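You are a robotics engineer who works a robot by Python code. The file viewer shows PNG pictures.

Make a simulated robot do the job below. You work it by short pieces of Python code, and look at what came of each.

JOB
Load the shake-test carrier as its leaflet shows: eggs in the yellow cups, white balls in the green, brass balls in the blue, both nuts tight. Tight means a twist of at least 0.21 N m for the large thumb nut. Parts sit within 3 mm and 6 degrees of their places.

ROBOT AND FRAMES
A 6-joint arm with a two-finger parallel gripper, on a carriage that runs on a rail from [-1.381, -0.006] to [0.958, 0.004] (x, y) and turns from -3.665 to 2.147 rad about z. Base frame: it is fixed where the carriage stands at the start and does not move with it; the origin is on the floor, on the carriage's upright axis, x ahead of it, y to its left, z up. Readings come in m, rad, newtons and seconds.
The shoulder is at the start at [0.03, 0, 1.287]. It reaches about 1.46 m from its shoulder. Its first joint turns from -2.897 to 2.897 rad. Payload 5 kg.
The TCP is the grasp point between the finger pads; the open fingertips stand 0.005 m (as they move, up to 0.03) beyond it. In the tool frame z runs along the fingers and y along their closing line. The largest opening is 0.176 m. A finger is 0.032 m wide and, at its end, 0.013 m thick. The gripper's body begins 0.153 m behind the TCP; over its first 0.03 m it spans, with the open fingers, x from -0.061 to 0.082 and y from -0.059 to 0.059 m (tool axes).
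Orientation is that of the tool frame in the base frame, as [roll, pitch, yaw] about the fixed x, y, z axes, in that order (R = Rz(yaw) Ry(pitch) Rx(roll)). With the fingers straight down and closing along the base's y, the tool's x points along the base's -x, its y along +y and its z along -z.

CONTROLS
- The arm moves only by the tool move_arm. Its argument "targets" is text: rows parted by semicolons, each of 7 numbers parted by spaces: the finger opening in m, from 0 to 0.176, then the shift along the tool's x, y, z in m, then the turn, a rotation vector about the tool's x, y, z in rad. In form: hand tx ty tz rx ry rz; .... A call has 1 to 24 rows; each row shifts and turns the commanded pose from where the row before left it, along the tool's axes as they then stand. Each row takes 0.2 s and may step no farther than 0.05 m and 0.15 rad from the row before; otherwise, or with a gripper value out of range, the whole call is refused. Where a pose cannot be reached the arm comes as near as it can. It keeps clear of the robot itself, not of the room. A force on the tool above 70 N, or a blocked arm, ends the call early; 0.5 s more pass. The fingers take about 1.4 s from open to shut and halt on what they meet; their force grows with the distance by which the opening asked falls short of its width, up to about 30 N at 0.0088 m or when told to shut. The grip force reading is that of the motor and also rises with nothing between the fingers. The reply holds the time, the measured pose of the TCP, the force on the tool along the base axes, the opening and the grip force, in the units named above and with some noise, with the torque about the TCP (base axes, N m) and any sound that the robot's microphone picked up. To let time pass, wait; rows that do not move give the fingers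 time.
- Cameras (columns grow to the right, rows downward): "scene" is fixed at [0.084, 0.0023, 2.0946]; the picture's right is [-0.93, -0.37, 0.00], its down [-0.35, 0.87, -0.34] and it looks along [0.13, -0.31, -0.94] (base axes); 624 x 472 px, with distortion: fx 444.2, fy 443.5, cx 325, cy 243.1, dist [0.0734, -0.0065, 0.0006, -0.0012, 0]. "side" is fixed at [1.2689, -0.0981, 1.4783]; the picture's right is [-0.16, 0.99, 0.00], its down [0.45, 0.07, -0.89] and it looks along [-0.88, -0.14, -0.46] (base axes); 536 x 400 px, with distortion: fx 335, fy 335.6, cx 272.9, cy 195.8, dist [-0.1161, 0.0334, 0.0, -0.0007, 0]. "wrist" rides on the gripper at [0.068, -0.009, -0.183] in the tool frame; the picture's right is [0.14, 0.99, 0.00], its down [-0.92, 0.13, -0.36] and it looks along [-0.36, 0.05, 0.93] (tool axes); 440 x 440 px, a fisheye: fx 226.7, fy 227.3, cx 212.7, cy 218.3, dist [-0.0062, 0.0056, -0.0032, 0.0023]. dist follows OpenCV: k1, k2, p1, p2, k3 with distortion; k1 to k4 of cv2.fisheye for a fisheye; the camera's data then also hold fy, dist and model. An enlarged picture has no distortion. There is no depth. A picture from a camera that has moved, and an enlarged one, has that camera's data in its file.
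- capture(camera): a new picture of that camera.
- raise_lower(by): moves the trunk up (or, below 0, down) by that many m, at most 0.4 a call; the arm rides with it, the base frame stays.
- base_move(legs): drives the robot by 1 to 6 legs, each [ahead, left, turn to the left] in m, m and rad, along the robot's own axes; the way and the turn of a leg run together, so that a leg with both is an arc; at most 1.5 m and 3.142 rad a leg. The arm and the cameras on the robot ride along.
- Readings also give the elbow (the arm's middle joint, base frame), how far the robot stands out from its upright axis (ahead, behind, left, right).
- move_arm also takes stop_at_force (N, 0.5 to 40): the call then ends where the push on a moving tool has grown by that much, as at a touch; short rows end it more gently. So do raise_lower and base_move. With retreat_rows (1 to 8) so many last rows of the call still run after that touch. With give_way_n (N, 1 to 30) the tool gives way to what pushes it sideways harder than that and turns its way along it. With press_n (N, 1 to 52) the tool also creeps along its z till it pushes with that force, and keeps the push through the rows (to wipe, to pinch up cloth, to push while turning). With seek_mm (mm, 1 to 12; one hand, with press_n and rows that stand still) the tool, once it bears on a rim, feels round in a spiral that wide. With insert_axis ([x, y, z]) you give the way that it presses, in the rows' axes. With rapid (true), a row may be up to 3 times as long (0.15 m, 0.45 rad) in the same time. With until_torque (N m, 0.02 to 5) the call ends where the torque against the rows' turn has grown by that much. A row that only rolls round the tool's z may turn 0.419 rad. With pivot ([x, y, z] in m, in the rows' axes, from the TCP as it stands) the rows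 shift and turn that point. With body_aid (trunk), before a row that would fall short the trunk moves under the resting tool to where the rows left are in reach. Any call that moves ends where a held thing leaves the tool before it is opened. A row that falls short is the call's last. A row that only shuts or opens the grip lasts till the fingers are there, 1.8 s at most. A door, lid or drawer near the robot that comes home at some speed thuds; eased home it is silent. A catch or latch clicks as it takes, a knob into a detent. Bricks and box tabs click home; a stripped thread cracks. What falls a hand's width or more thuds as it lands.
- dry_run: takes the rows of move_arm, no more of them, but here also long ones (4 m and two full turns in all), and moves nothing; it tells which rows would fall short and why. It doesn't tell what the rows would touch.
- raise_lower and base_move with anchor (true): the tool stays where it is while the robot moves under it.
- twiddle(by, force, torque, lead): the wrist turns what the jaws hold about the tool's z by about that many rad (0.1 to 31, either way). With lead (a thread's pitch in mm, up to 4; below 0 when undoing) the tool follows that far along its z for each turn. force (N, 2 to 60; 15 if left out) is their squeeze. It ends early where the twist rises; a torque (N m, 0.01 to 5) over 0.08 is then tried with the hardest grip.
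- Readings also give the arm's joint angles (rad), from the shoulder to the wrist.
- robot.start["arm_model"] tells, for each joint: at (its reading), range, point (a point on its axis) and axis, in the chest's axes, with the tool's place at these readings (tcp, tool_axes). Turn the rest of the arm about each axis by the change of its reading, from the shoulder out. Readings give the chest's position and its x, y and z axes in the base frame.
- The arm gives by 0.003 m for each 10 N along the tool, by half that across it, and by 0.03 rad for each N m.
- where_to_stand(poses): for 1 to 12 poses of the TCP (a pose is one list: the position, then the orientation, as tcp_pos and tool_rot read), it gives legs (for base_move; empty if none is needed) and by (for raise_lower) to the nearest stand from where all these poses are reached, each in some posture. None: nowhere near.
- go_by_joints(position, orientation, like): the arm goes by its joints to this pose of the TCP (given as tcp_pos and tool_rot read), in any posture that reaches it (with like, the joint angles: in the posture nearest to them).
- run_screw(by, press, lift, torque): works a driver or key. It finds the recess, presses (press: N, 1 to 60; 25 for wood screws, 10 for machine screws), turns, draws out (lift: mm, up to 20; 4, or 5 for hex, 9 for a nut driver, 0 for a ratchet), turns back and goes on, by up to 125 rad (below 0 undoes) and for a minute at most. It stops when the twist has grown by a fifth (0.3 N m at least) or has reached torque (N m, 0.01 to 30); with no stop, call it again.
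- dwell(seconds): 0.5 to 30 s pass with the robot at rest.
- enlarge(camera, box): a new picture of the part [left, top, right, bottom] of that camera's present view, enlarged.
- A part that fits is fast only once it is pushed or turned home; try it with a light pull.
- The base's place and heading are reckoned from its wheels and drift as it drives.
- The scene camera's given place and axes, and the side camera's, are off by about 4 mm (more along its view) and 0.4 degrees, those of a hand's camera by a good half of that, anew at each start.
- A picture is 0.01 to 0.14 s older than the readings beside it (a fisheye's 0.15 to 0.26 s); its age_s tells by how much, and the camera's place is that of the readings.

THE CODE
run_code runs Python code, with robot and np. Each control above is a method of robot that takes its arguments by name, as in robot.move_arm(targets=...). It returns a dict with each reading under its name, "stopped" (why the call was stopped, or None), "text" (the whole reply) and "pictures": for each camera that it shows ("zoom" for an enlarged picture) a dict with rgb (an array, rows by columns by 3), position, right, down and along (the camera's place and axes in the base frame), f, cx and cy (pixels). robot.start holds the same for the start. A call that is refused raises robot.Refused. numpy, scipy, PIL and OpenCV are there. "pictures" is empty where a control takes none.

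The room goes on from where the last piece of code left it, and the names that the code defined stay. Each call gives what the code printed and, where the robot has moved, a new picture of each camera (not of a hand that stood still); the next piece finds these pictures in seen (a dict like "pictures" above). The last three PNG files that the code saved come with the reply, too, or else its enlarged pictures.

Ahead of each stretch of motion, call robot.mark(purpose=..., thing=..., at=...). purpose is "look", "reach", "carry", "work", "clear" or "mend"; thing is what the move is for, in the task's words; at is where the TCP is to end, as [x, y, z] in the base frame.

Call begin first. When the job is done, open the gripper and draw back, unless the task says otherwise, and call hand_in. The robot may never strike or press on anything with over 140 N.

Request:
begin()

```text
The code runs in /workdir/runs/start0.
time_s: 0.0
tcp_pos: [0.6639, 0.1646, 1.2351]
tool_rot: [-3.141, 0.0, 3.141]
force: [0.6, 0.4, 0.8]
moment: [0.0, 0.02, -0.02]
gripper_width: 0.1759
gripper_force: 0.1
joint angles: [-0.255, 0.393, 0.0, 1.963, 0.0, 0.785, 0.255]
elbow: [0.3117, 0.0732, 1.8701]
trunk travel left (down, up): [-0.254, 0.096]
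robot x, y, heading: [0.0008, 0.0017, -0.001]
stands out: [1.189, 1.612, 0.296, 0.247]
chest position: [-0.0002, 0.0001, 1.2872]
chest axes: [[1.0, 0.0, 0.0], [0.0, 1.0, 0.0], [0.0, 0.0, 1.0]]
at 0 s; pictures: scene, wrist, side
```

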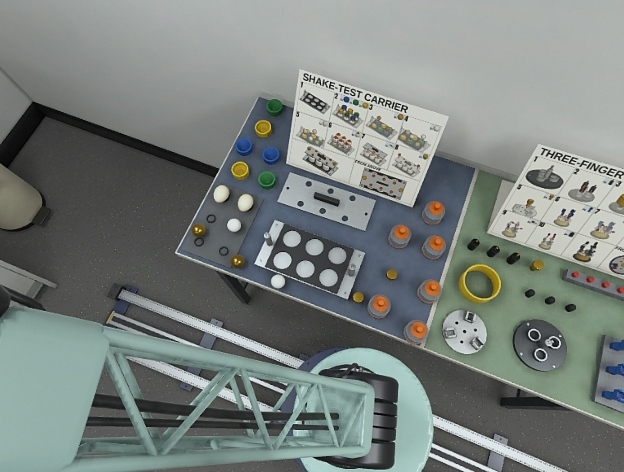

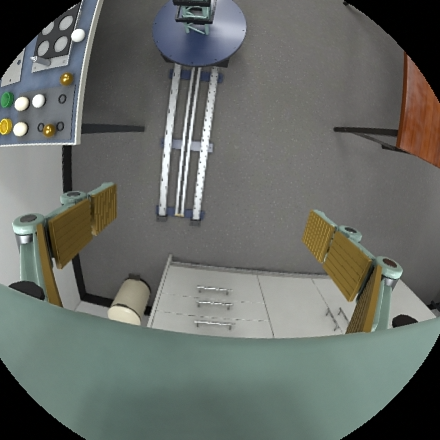

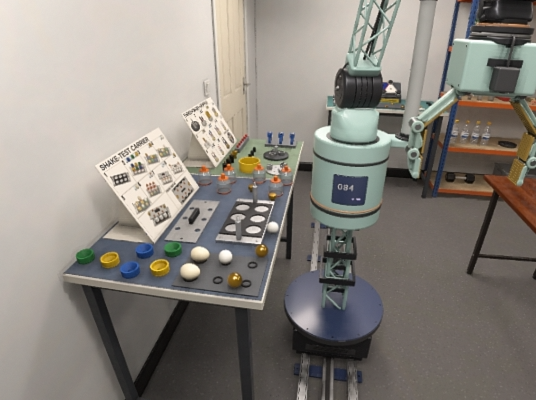

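```python
from PIL import Image
print(robot.start.keys())
print(robot.start['arm_model'])
for k,v in robot.start['pictures'].items():
    print(k,{a:b for a,b in v.items() if a!='rgb'})
r=robot.enlarge(camera='scene',box=[280,60,455,215])
z=r['pictures']['zoom']; print({a:b for a,b in z.items() if a!='rgb'}, z['rgb'].shape)
Image.fromarray(z['rgb']).save('a.png')
r=robot.enlarge(camera='scene',box=[170,85,320,300])
Image.fromarray(r['pictures']['zoom']['rgb']).save('b.png')
r=robot.enlarge(camera='scene',box=[245,165,465,355])
Image.fromarray(r['pictures']['zoom']['rgb']).save('c.png')
```

```text
dict_keys(['stopped', 'text', 'time_s', 'tcp_pos', 'tool_rot', 'force', 'moment', 'gripper_width', 'gripper_force', 'joint angles', 'elbow', 'trunk travel left (down, up)', 'robot x, y, heading', 'stands out', 'chest position', 'chest axes', 'pictures', 'arm_model'])
{'at': [-0.25412, 0.39305, 0.0, 1.96332, 0.0, 0.78522, 0.25412], 'range': [[-2.86234, 2.86234], [-1.46608, 2.05949], [0.0, 0.0], [0.03491, 2.56563], [-2.86234, 2.86234], [-2.00713, 2.00713], [-3.00197, 3.00197]], 'point': [[0.03, 0.0, -0.178], [0.03, 0.0, 0.0], [0.1022, 0.0188, 0.18], [0.311, 0.073, 0.5828], [0.4448, 0.1078, 0.5082], [0.6637, 0.1646, 0.282], [0.6637, 0.1646, 0.212]], 'axis': [[0.0, 0.0, -1.0], [-0.2514, 0.9679, 0.0], [0.0, 0.0, 0.0], [-0.2514, 0.9679, 0.0], [0.6842, 0.1777, -0.7073], [-0.2515, 0.9679, 0.0], [0.0, 0.0, -1.0]], 'slides': [False, False, False, False, False, False, False], 'tcp': [0.6637, 0.1646, -0.051], 'tool_axes': [[-1.0, 0.0, 0.0], [0.0, 1.0, 0.0], [0.0, 0.0, -1.0]]}
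scene {'position': array([0.084 , 0.0023, 2.0946]), 'right': array([-0.9279, -0.3729,  0.    ]), 'down': array([-0.3512,  0.874 , -0.3357]), 'along': array([ 0.1252, -0.3115, -0.942 ]), 'f': 444.2, 'cx': 325.0, 'cy': 243.1, 'fy': 443.5, 'dist': array([ 0.0734, -0.0065,  0.0006, -0.0012,  0.    ]), 'model': 'radial', 'age_s': 0.042}
wrist {'position': array([0.5956, 0.154 , 1.4197]), 'right': array([-1.376e-01,  9.905e-01, -3.000e-04]), 'down': array([0.923 , 0.1284, 0.3628]), 'along': array([ 0.3595,  0.0496, -0.9318]), 'f': 226.7, 'cx': 212.7, 'cy': 218.3, 'fy': 227.3, 'dist': array([-0.0062,  0.0056, -0.0032,  0.0023]), 'model': 'fisheye', 'age_s': 0.217}
side {'position': array([ 1.2689, -0.0981,  1.4783]), 'right': array([-0.1605,  0.987 ,  0.    ]), 'down': array([ 0.4497,  0.0731, -0.8902]), 'along': array([-0.8786, -0.1429, -0.4556]), 'f': 335.0, 'cx': 272.9, 'cy': 195.8, 'fy': 335.6, 'dist': array([-0.1161,  0.0334,  0.    , -0.0007,  0.    ]), 'model': 'radial', 'age_s': 0.049}
{'position': array([0.084 , 0.0023, 2.0946]), 'right': array([-0.9279, -0.3729,  0.    ]), 'down': array([-0.3512,  0.874 , -0.3357]), 'along': array([ 0.1252, -0.3115, -0.942 ]), 'f': 1365.6, 'cx': 182.3, 'cy': 557.0, 'age_s': 0.042} (471, 624, 3)
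at 0 s; pictures: a.png, b.png, c.png
```

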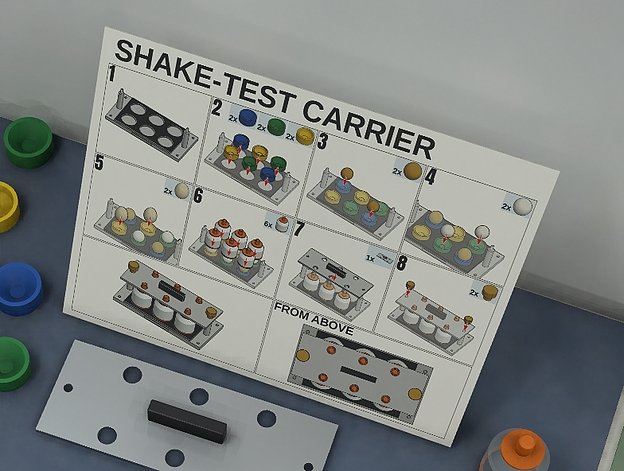

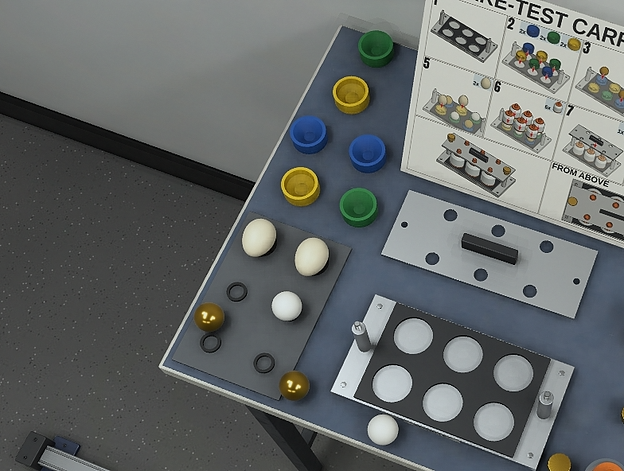

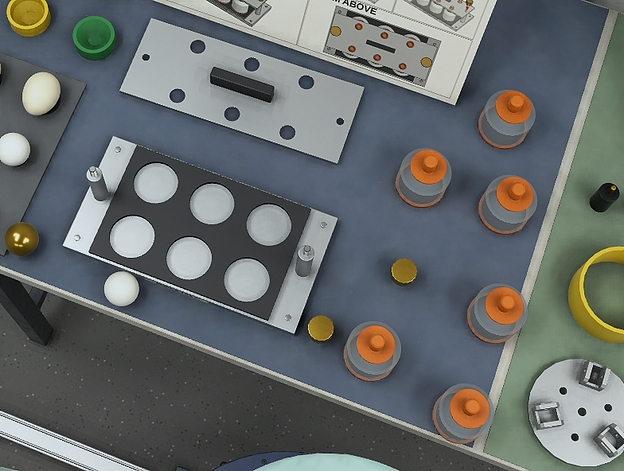

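```python
def zoom(cam,box,name,scale=1.5):
    r=robot.enlarge(camera=cam,box=box)
    z=r['pictures']['zoom']
    im=Image.fromarray(z['rgb'])
    if scale!=1: im=im.resize((int(im.width*scale),int(im.height*scale)),Image.LANCZOS)
    im.save(name); return z
za=zoom('scene',[295,80,375,140],'a.png',2)
zb=zoom('scene',[360,100,445,165],'b.png',2)
zc=zoom('scene',[285,115,370,180],'c.png',2)
```

```text
at 0 s; pictures: a.png, b.png, c.png
```

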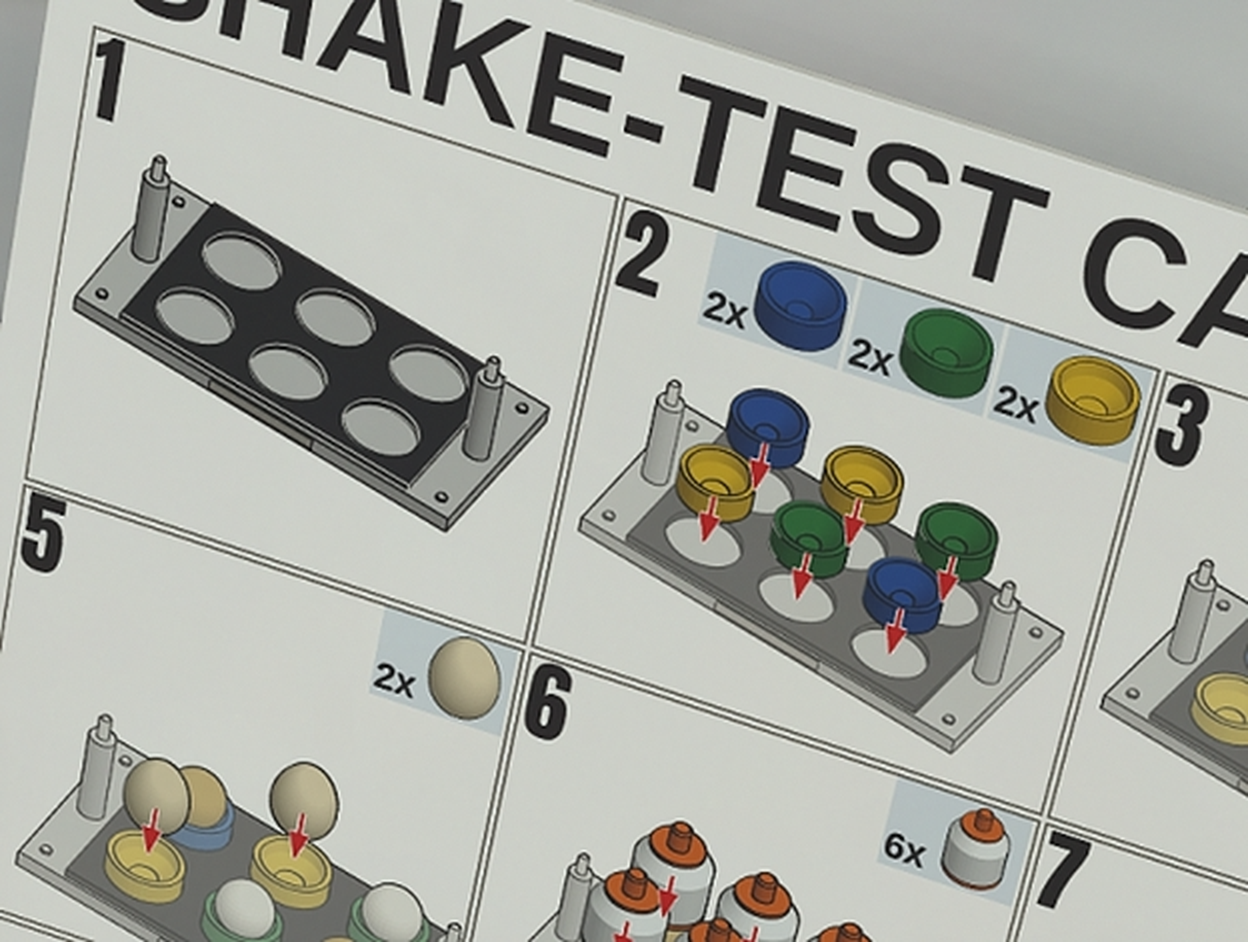

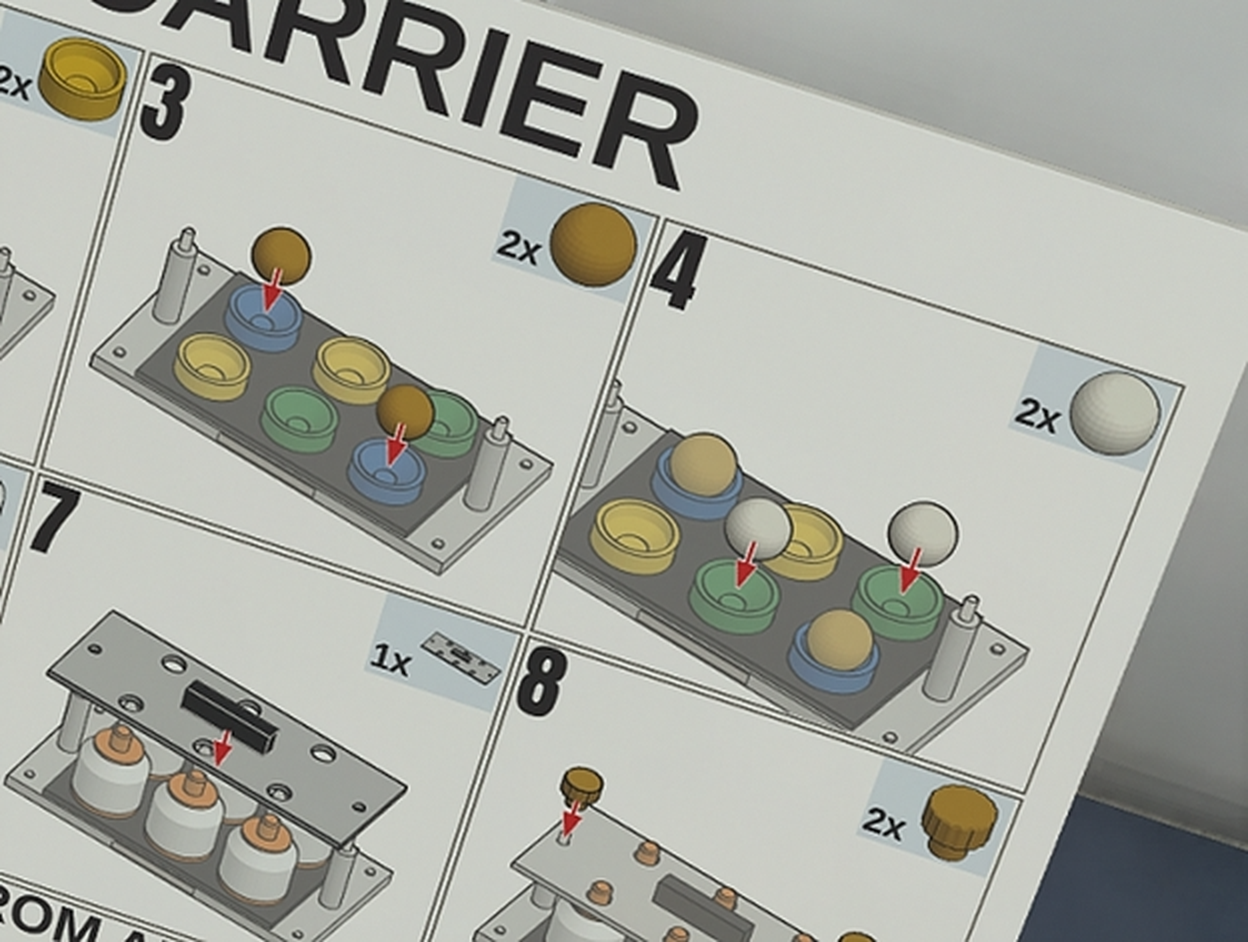

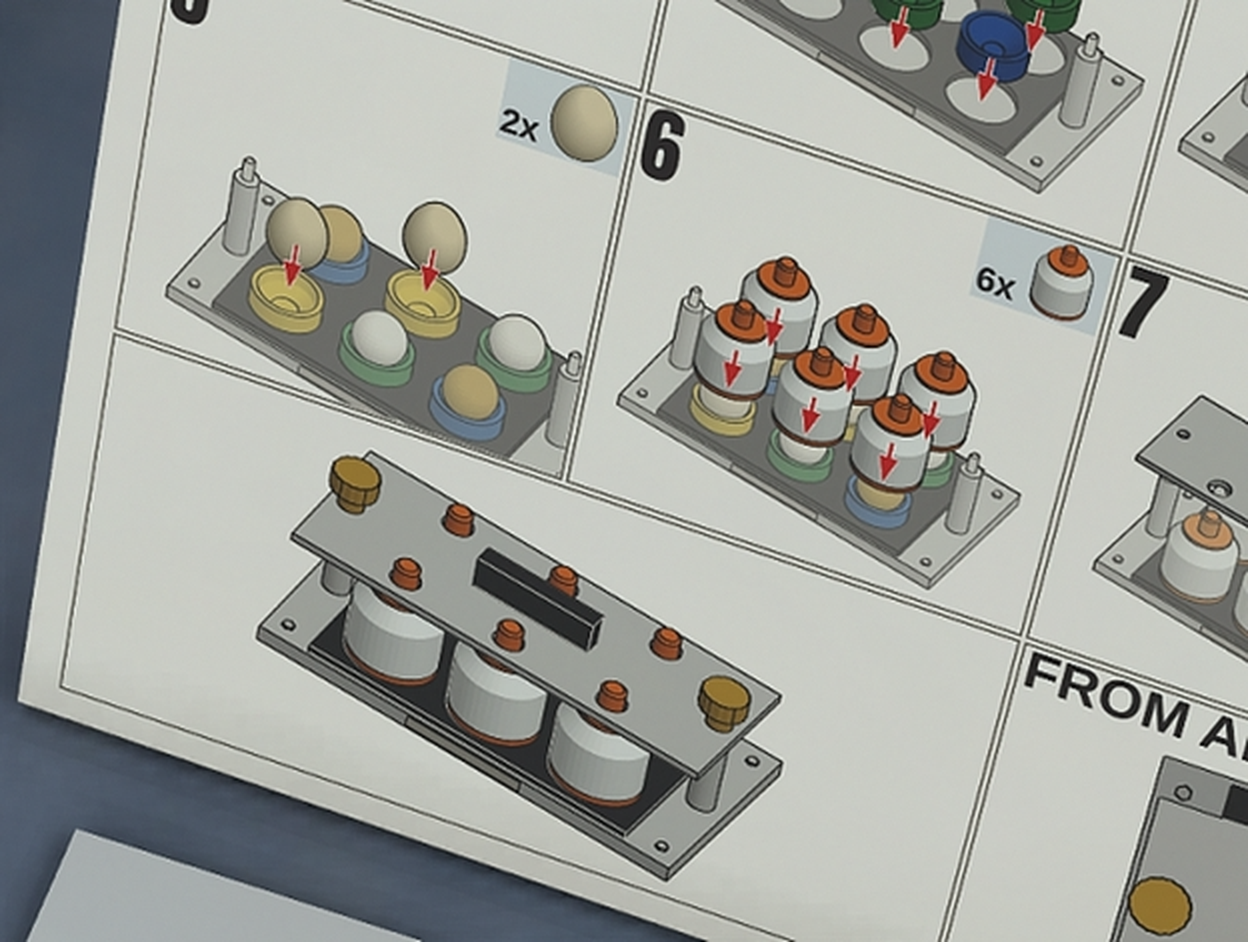

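```python
za=zoom('scene',[345,135,435,210],'a.png',2)
zb=zoom('scene',[250,210,370,305],'b.png',2)
zc=zoom('side',[200,185,300,260],'c.png',2)
```

```text
at 0 s; pictures: a.png, b.png, c.png
```

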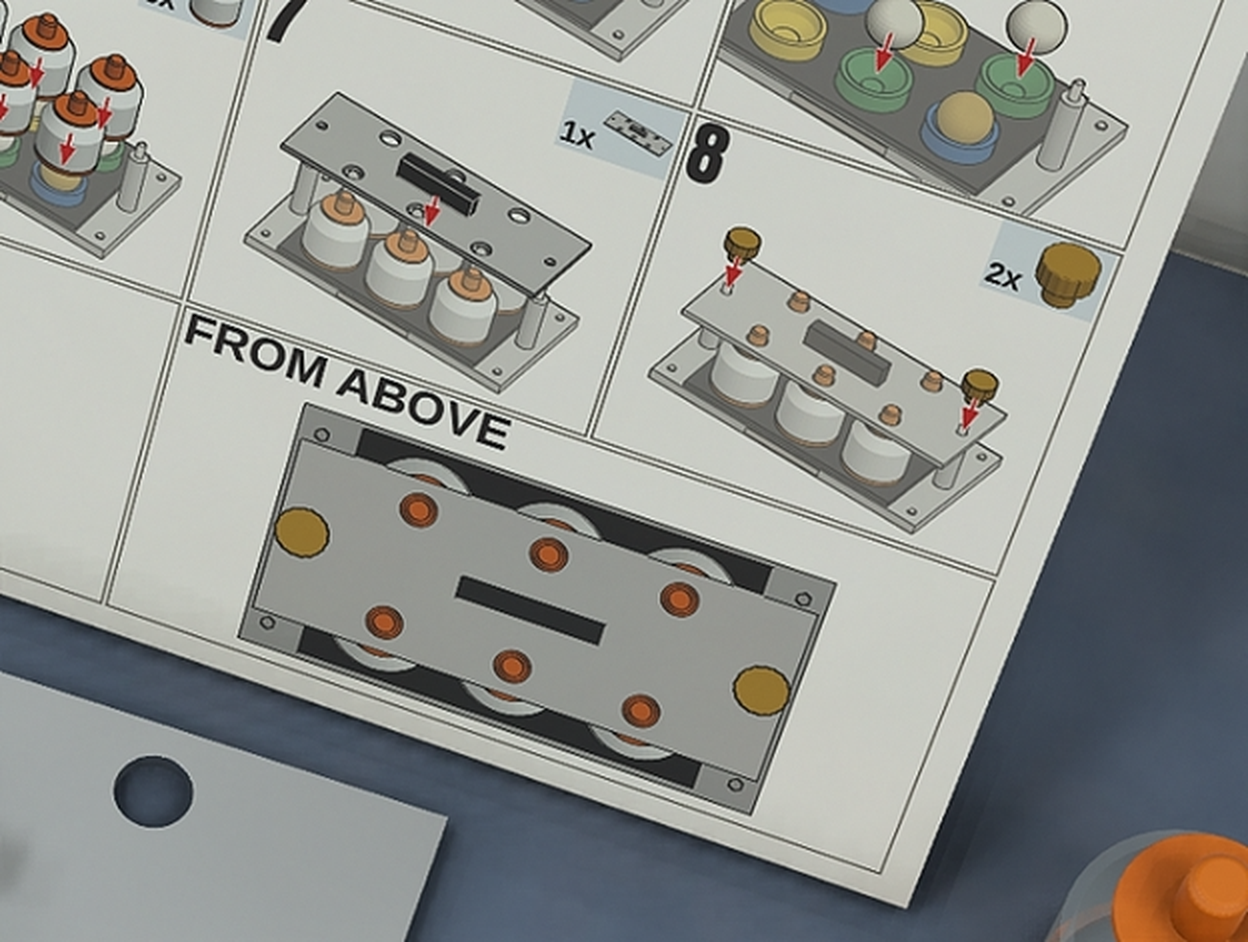

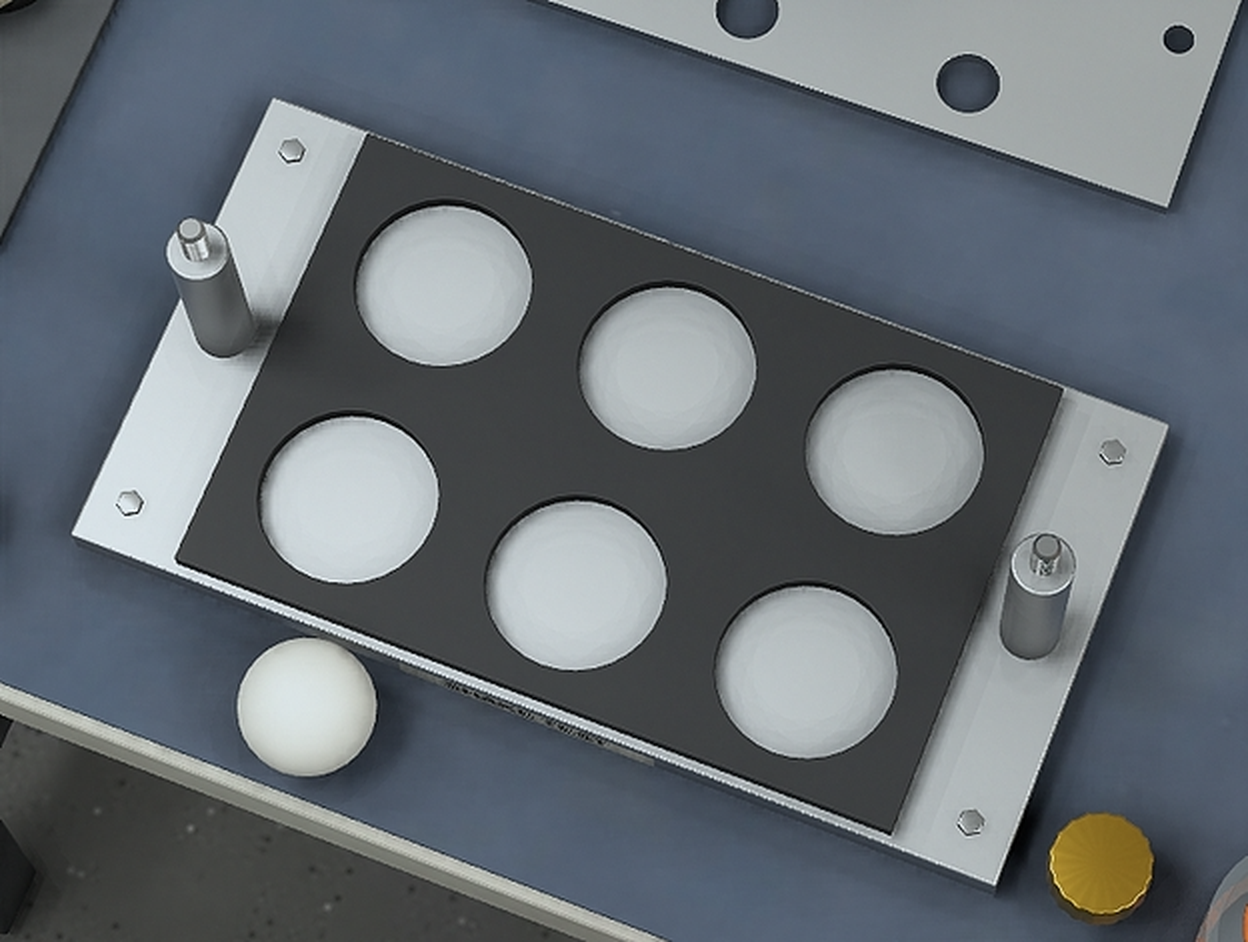

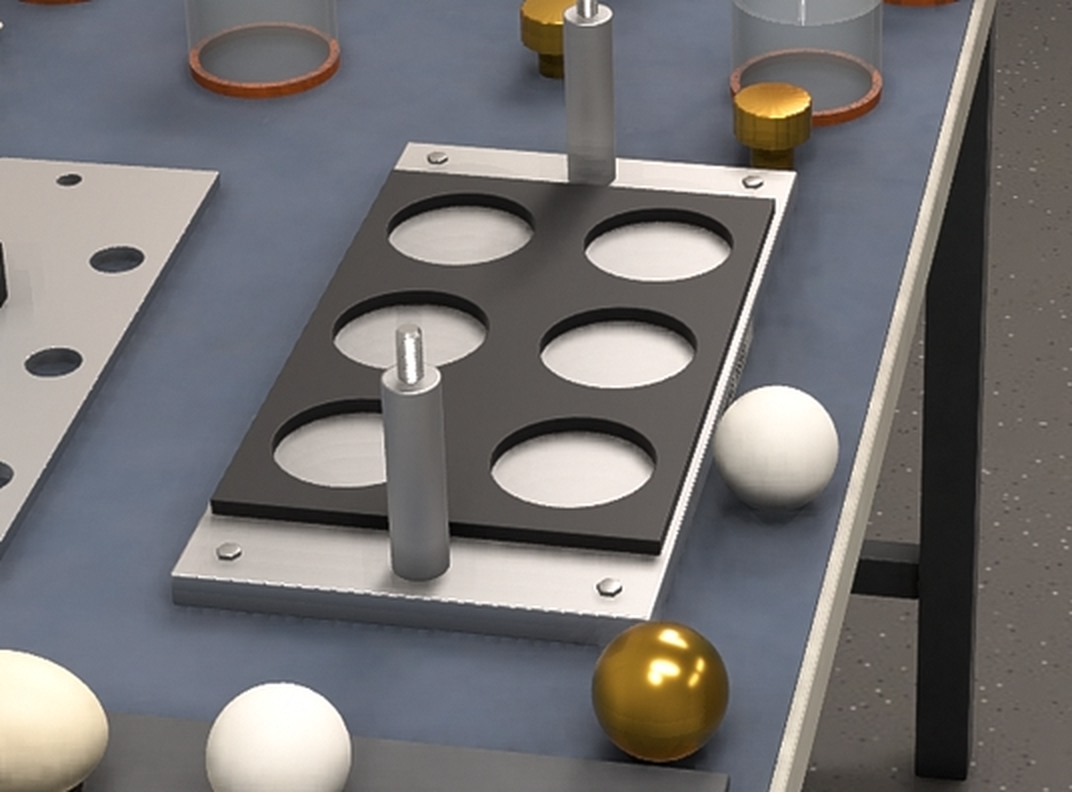

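```python
Z={}
Z['s_balls']=zoom('scene',[175,175,305,295],'a.png',2)
Z['d_balls']=zoom('side',[160,220,290,310],'b.png',2)
Z['d_cups']=zoom('side',[65,215,195,305],'c.png',2)
Z['s_car']=zb; Z['d_car']=zc
```

```text
at 0 s; pictures: a.png, b.png, c.png
```

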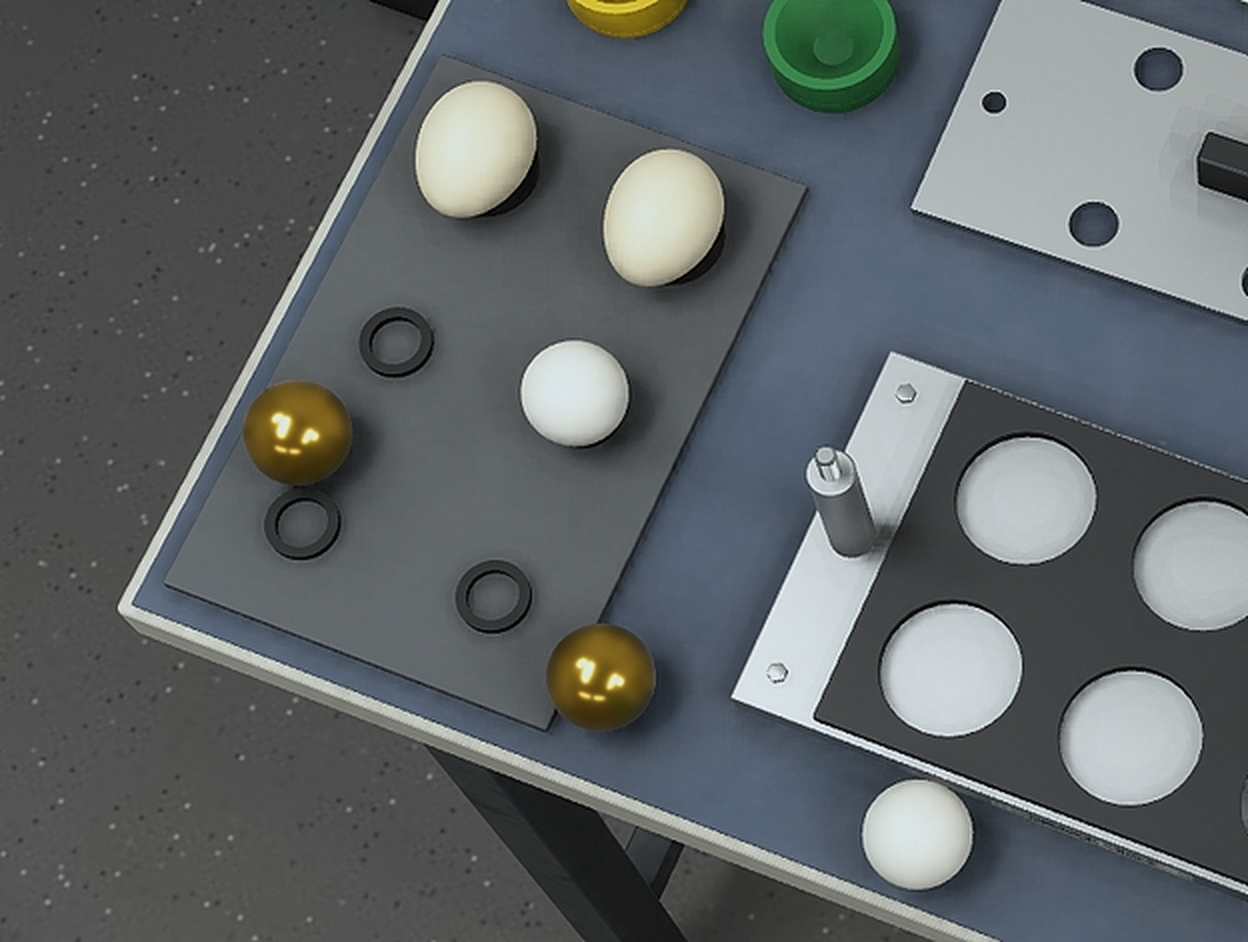

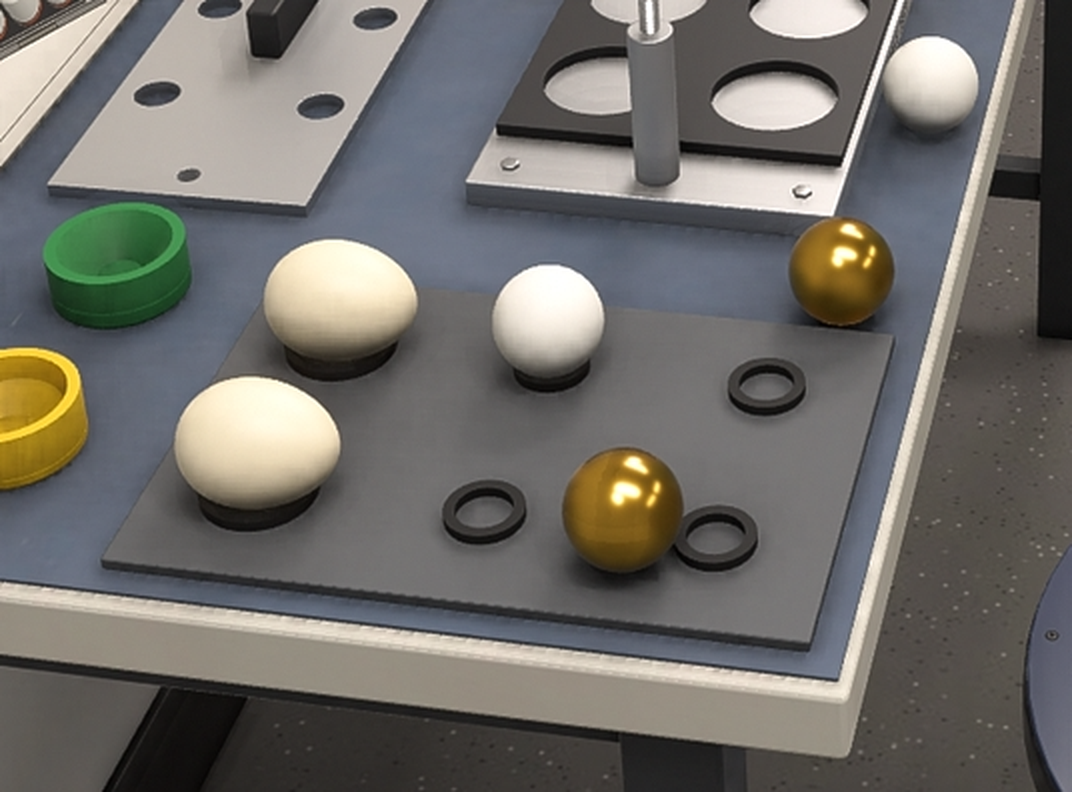

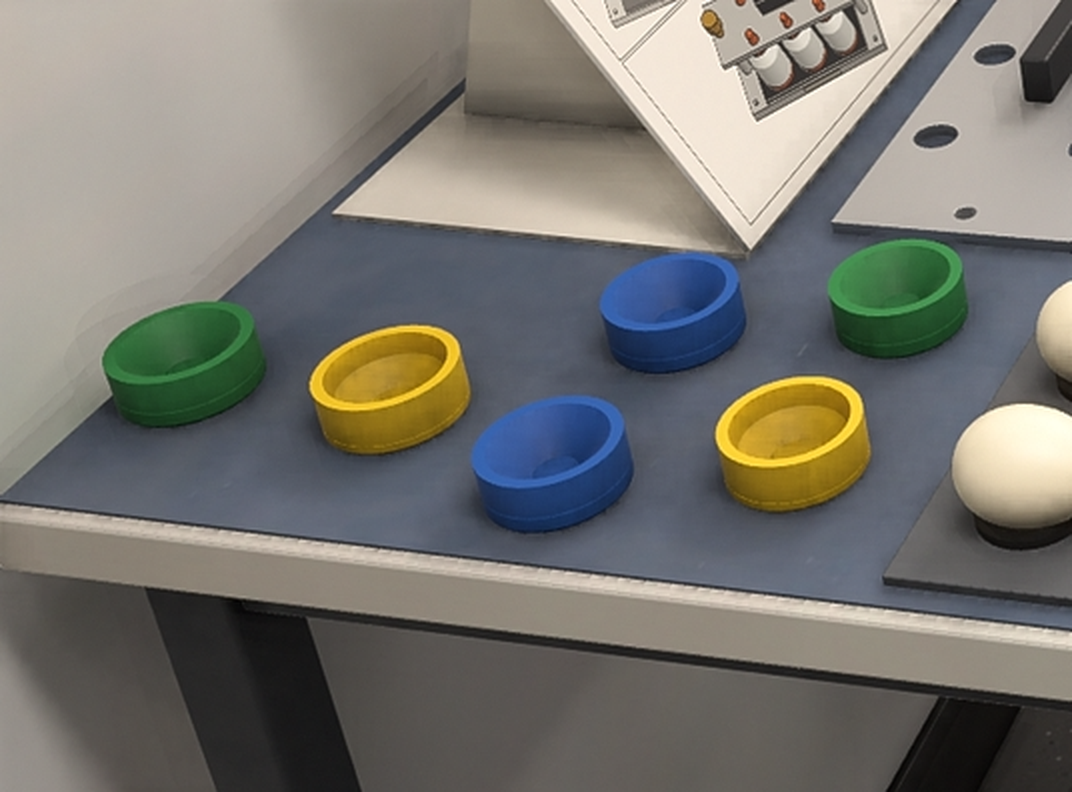

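```python
import cv2
from scipy.spatial.transform import Rotation as Rot
from scipy.optimize import least_squares
np.set_printoptions(precision=4,suppress=True,linewidth=160)
def ray(z,uv,s=1):
    u=(uv[0]+0.5)/s-0.5; v=(uv[1]+0.5)/s-0.5
    if z.get('model')=='fisheye':
        K=np.array([[z['f'],0,z['cx']],[0,z['fy'],z['cy']],[0,0,1.]])
        x,y=cv2.fisheye.undistortPoints(np.array([[[u,v]]],float),K,np.array(z['dist']))[0,0]
    elif z.get('model')=='radial':
        K=np.array([[z['f'],0,z['cx']],[0,z['fy'],z['cy']],[0,0,1.]])
        x,y=cv2.undistortPoints(np.array([[[u,v]]],float),K,np.array(z['dist']))[0,0]
    else:
        x=(u-z['cx'])/z['f']; y=(v-z['cy'])/z.get('fy',z['f'])
    d=x*np.array(z['right'])+y*np.array(z['down'])+np.array(z['along'])
    return np.array(z['position']),d/np.linalg.norm(d)
def tri(*rays):
    A=np.zeros((3,3));b=np.zeros(3)
    for o,d in rays:
        M=np.eye(3)-np.outer(d,d);A+=M;b+=M@o
    p=np.linalg.solve(A,b)
    return p,[round(float(np.linalg.norm(np.cross(p-o,d))),4) for o,d in rays]
def onz(r,h):
    o,d=r; return o+d*(h-o[2])/d[2]
pairs={'cFL':((72,535),(651,620)),'cBL':((274,98),(173,573)),'cBR':((1168,425),(407,143)),'cFR':((996,884),(796,172)),
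'boltFL':((130,502),(609,586)),'boltBL':((291,150),(229,550)),'boltBR':((1112,451),(437,157)),'boltFR':((971,821),(753,181)),
'studL':((190,231),(408,328)),'white':((307,706),(776,447)),'nut':((1101,861),(773,101)),
'hFL':((349,496),(573,462)),'hFM':((576,582),(618,347)),'hFR':((806,670),(659,244)),'hBM':((667,365),(411,330)),'hBR':((895,449),(461,229))}
for k,(a,b) in pairs.items():
    print(k,*tri(ray(Z['s_car'],a,2),ray(Z['d_car'],b,2)))
pairs2={'egg1':((476,149),(257,443)),'egg2':((664,217),(340,300)),'w1':((575,393),(548,320)),'br1':((298,432),(623,509)),'br2':((601,677),(841,270)),'w2':((917,834),(930,85)),
'ringA':((396,341),(484,509)),'ringB':((302,523),(716,535)),'ringC':((493,596),(766,384)),'matFL':((165,582),(810,640)),'matBL':((443,55),(102,561)),'matFR':((546,728),(894,336)),'tabcorner':((133,604),(838,680)),'plFL':((911,208),(306,206)),'plh':((994,102),(189,175))}
for k,(a,b) in pairs2.items():
    print(k,*tri(ray(Z['s_balls'],a,2),ray(Z['d_balls'],b,2)))
Z['s_cups']=zoom('scene',[205,90,330,195],'a.png',2)
Z['s_caps']=zoom('scene',[340,195,460,350],'b.png',2)
Z['d_caps']=zoom('side',[185,150,305,225],'c.png',2)
```

```text
cFL [ 0.4147 -0.2732  0.8601] [0.0029, 0.0029]
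cBL [ 0.4163 -0.4218  0.8614] [0.0034, 0.0034]
cBR [ 0.1286 -0.4237  0.862 ] [0.0026, 0.0026]
cFR [ 0.1264 -0.2756  0.8615] [0.0018, 0.0018]
boltFL [ 0.4026 -0.2883  0.8624] [0.0031, 0.0031]
boltBL [ 0.4041 -0.4076  0.8632] [0.0034, 0.0034]
boltBR [ 0.141  -0.4091  0.8638] [0.0023, 0.0023]
boltFR [ 0.1395 -0.2896  0.8634] [0.0019, 0.0019]
studL [ 0.399  -0.3478  0.9455] [0.0036, 0.0036]
white [ 0.3279 -0.2494  0.8695] [0.0026, 0.0026]
nut [ 0.1008 -0.2888  0.8774] [0.0015, 0.0015]
hFL [ 0.3429 -0.3126  0.8667] [0.0029, 0.0029]
hFM [ 0.2711 -0.3129  0.8671] [0.0026, 0.0026]
hFR [ 0.1994 -0.3129  0.8674] [0.0024, 0.0024]
hBM [ 0.2721 -0.3844  0.8674] [0.0028, 0.0028]
hBR [ 0.2001 -0.385   0.8674] [0.0025, 0.0025]
egg1 [ 0.5966 -0.4353  0.8752] [0.0041, 0.0041]
egg2 [ 0.5166 -0.4359  0.8755] [0.0038, 0.0038]
w1 [ 0.5161 -0.3574  0.8759] [0.0038, 0.0038]
br1 [ 0.6065 -0.3052  0.8736] [0.0039, 0.0039]
br2 [ 0.4603 -0.2611  0.8691] [0.0034, 0.0034]
w2 [ 0.3282 -0.2494  0.8692] [0.0028, 0.0028]
ringA [ 0.5961 -0.357   0.8571] [0.0042, 0.0042]
ringB [ 0.5952 -0.2771  0.8567] [0.0039, 0.0039]
ringC [ 0.5154 -0.2777  0.8568] [0.0038, 0.0038]
matFL [ 0.6336 -0.2375  0.8528] [0.0037, 0.0037]
matBL [ 0.6366 -0.4757  0.853 ] [0.0044, 0.0044]
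matFR [ 0.4755 -0.2387  0.8528] [0.003, 0.003]
tabcorner [ 0.6433 -0.2265  0.8468] [0.0038, 0.0038]
plFL [ 0.4358 -0.4821  0.8558] [0.0036, 0.0036]
plh [ 0.424  -0.536   0.8566] [0.0036, 0.0036]
at 0 s; pictures: a.png, b.png, c.png
```

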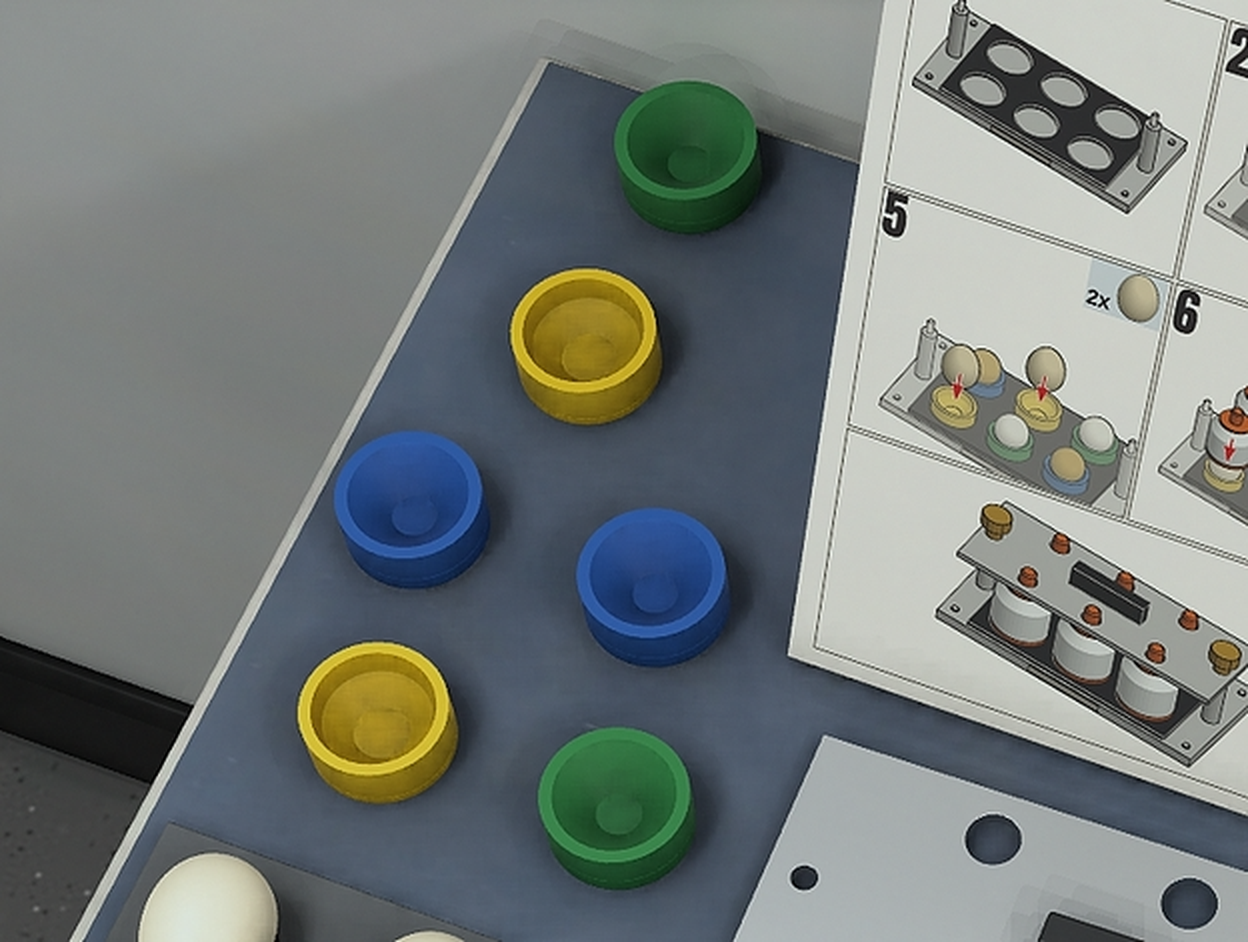

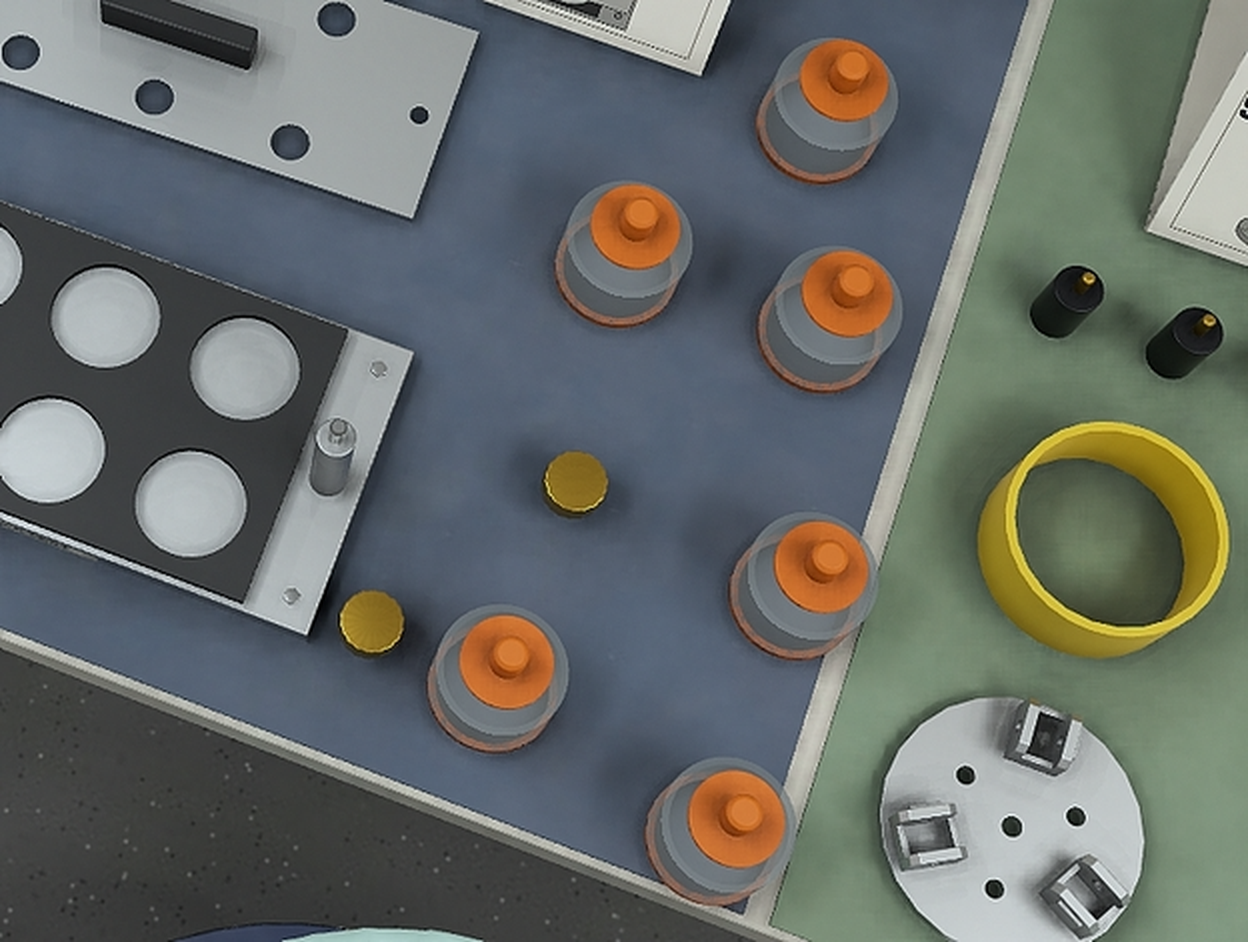

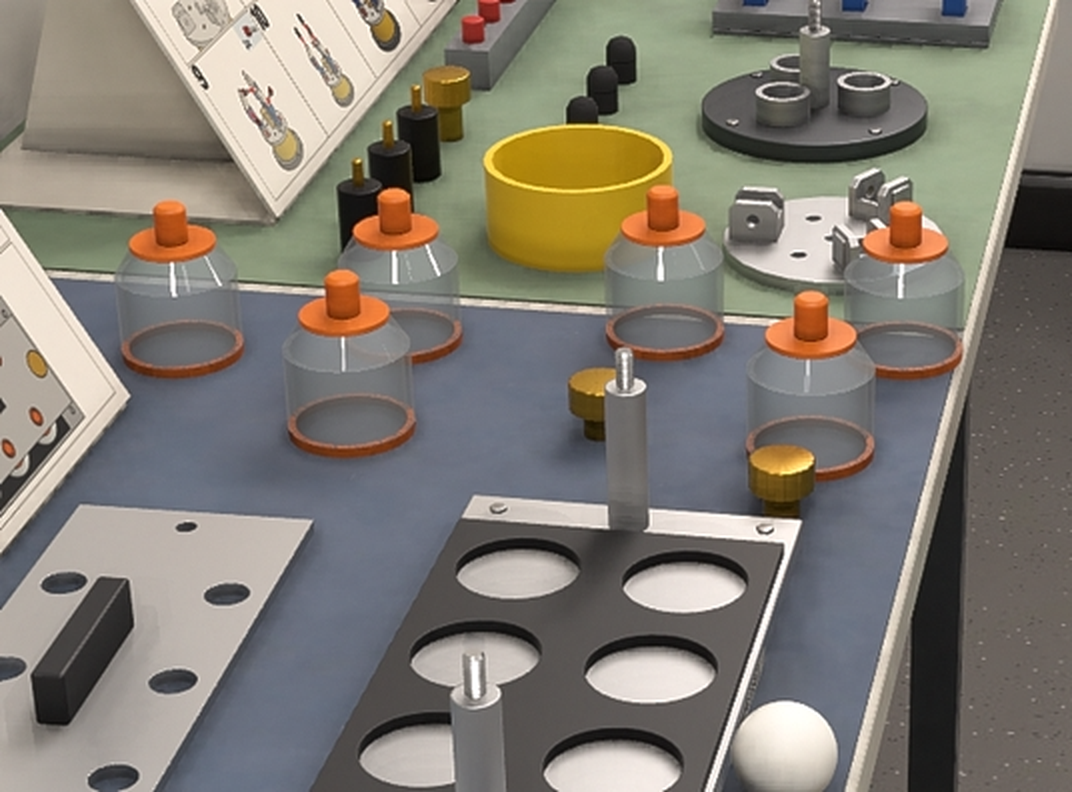

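```python
pc={'G_far':((686,140),(179,339)),'Y_far':((584,330),(386,367)),'B_out':((409,495),(549,441)),'B_in':((652,572),(670,291)),'Y_near':((374,708),(790,421)),'G_near':((615,794),(896,276)),'leafBL':((790,657),(748,256)),'plBL':((824,736),(833,222))}
for k,(a,b) in pc.items():
    print(k,*tri(ray(Z['s_cups'],a,2),ray(Z['d_cups'],b,2)))
pk={'k1':((852,68),(169,207)),'k2':((641,213),(342,277)),'k3':((855,282),(394,196)),'k4':((829,556),(662,192)),'k5':((511,655),(811,299)),'k6':((743,811),(906,209)),'nutA':((575,480),(601,381)),'nutB':((371,619),(782,460)),'studR':((338,427),(624,352)),'postR':((335,438),(625,385)),'plFR':((413,217),(313,520)),'plBR':((478,31),(79,505)),'plhR':((419,115),(186,526)),'leafBR':((701,73),(130,399))}
for k,(a,b) in pk.items():
    print(k,*tri(ray(Z['s_caps'],a,2),ray(Z['d_caps'],b,2)))
Z['leaf']=zoom('scene',[280,60,455,215],'x.png',1)
Z['l5']=zoom('scene',[294,114,338,152],'a.png',2)
Z['dleaf']=zoom('side',[85,115,215,250],'b.png',2)
```

```text
G_far [ 0.5783 -0.786   0.8746] [0.0047, 0.0047]
Y_far [ 0.5793 -0.6992  0.8731] [0.0043, 0.0043]
B_out [ 0.6083 -0.6152  0.8722] [0.0044, 0.0044]
B_in [ 0.5162 -0.6182  0.8725] [0.004, 0.004]
Y_near [ 0.5831 -0.5343  0.8719] [0.0042, 0.0042]
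G_near [ 0.492  -0.5343  0.8725] [0.0038, 0.0038]
leafBL [ 0.464  -0.6151  0.8531] [0.0041, 0.0041]
plBL [ 0.4394 -0.5889  0.8566] [0.0037, 0.0037]
k1 [-0.0169 -0.6106  0.93  ] [0.003, 0.003]
k2 [ 0.0519 -0.5029  0.9301] [0.0022, 0.0022]
k3 [-0.0499 -0.5072  0.9299] [0.0021, 0.0021]
k4 [-0.0772 -0.3785  0.9299] [0.0013, 0.0013]
k5 [ 0.0383 -0.2852  0.9288] [0.0019, 0.0019]
k6 [-0.0764 -0.2571  0.9293] [0.0007, 0.0007]
nutA [ 0.0363 -0.3859  0.8788] [0.0013, 0.0013]
nutB [ 0.1014 -0.289   0.8777] [0.0013, 0.0013]
studR [ 0.1444 -0.3493  0.9456] [0.0021, 0.0021]
postR [ 0.1446 -0.349   0.9301] [0.0024, 0.0024]
plFR [ 0.153  -0.4908  0.8567] [0.0022, 0.0022]
plBR [ 0.1574 -0.5977  0.8572] [0.0027, 0.0027]
plhR [ 0.1691 -0.5434  0.8574] [0.0028, 0.0028]
leafBR [ 0.0458 -0.6167  0.8559] [0.0014, 0.0014]
at 0 s; pictures: x.png, a.png, b.png
```

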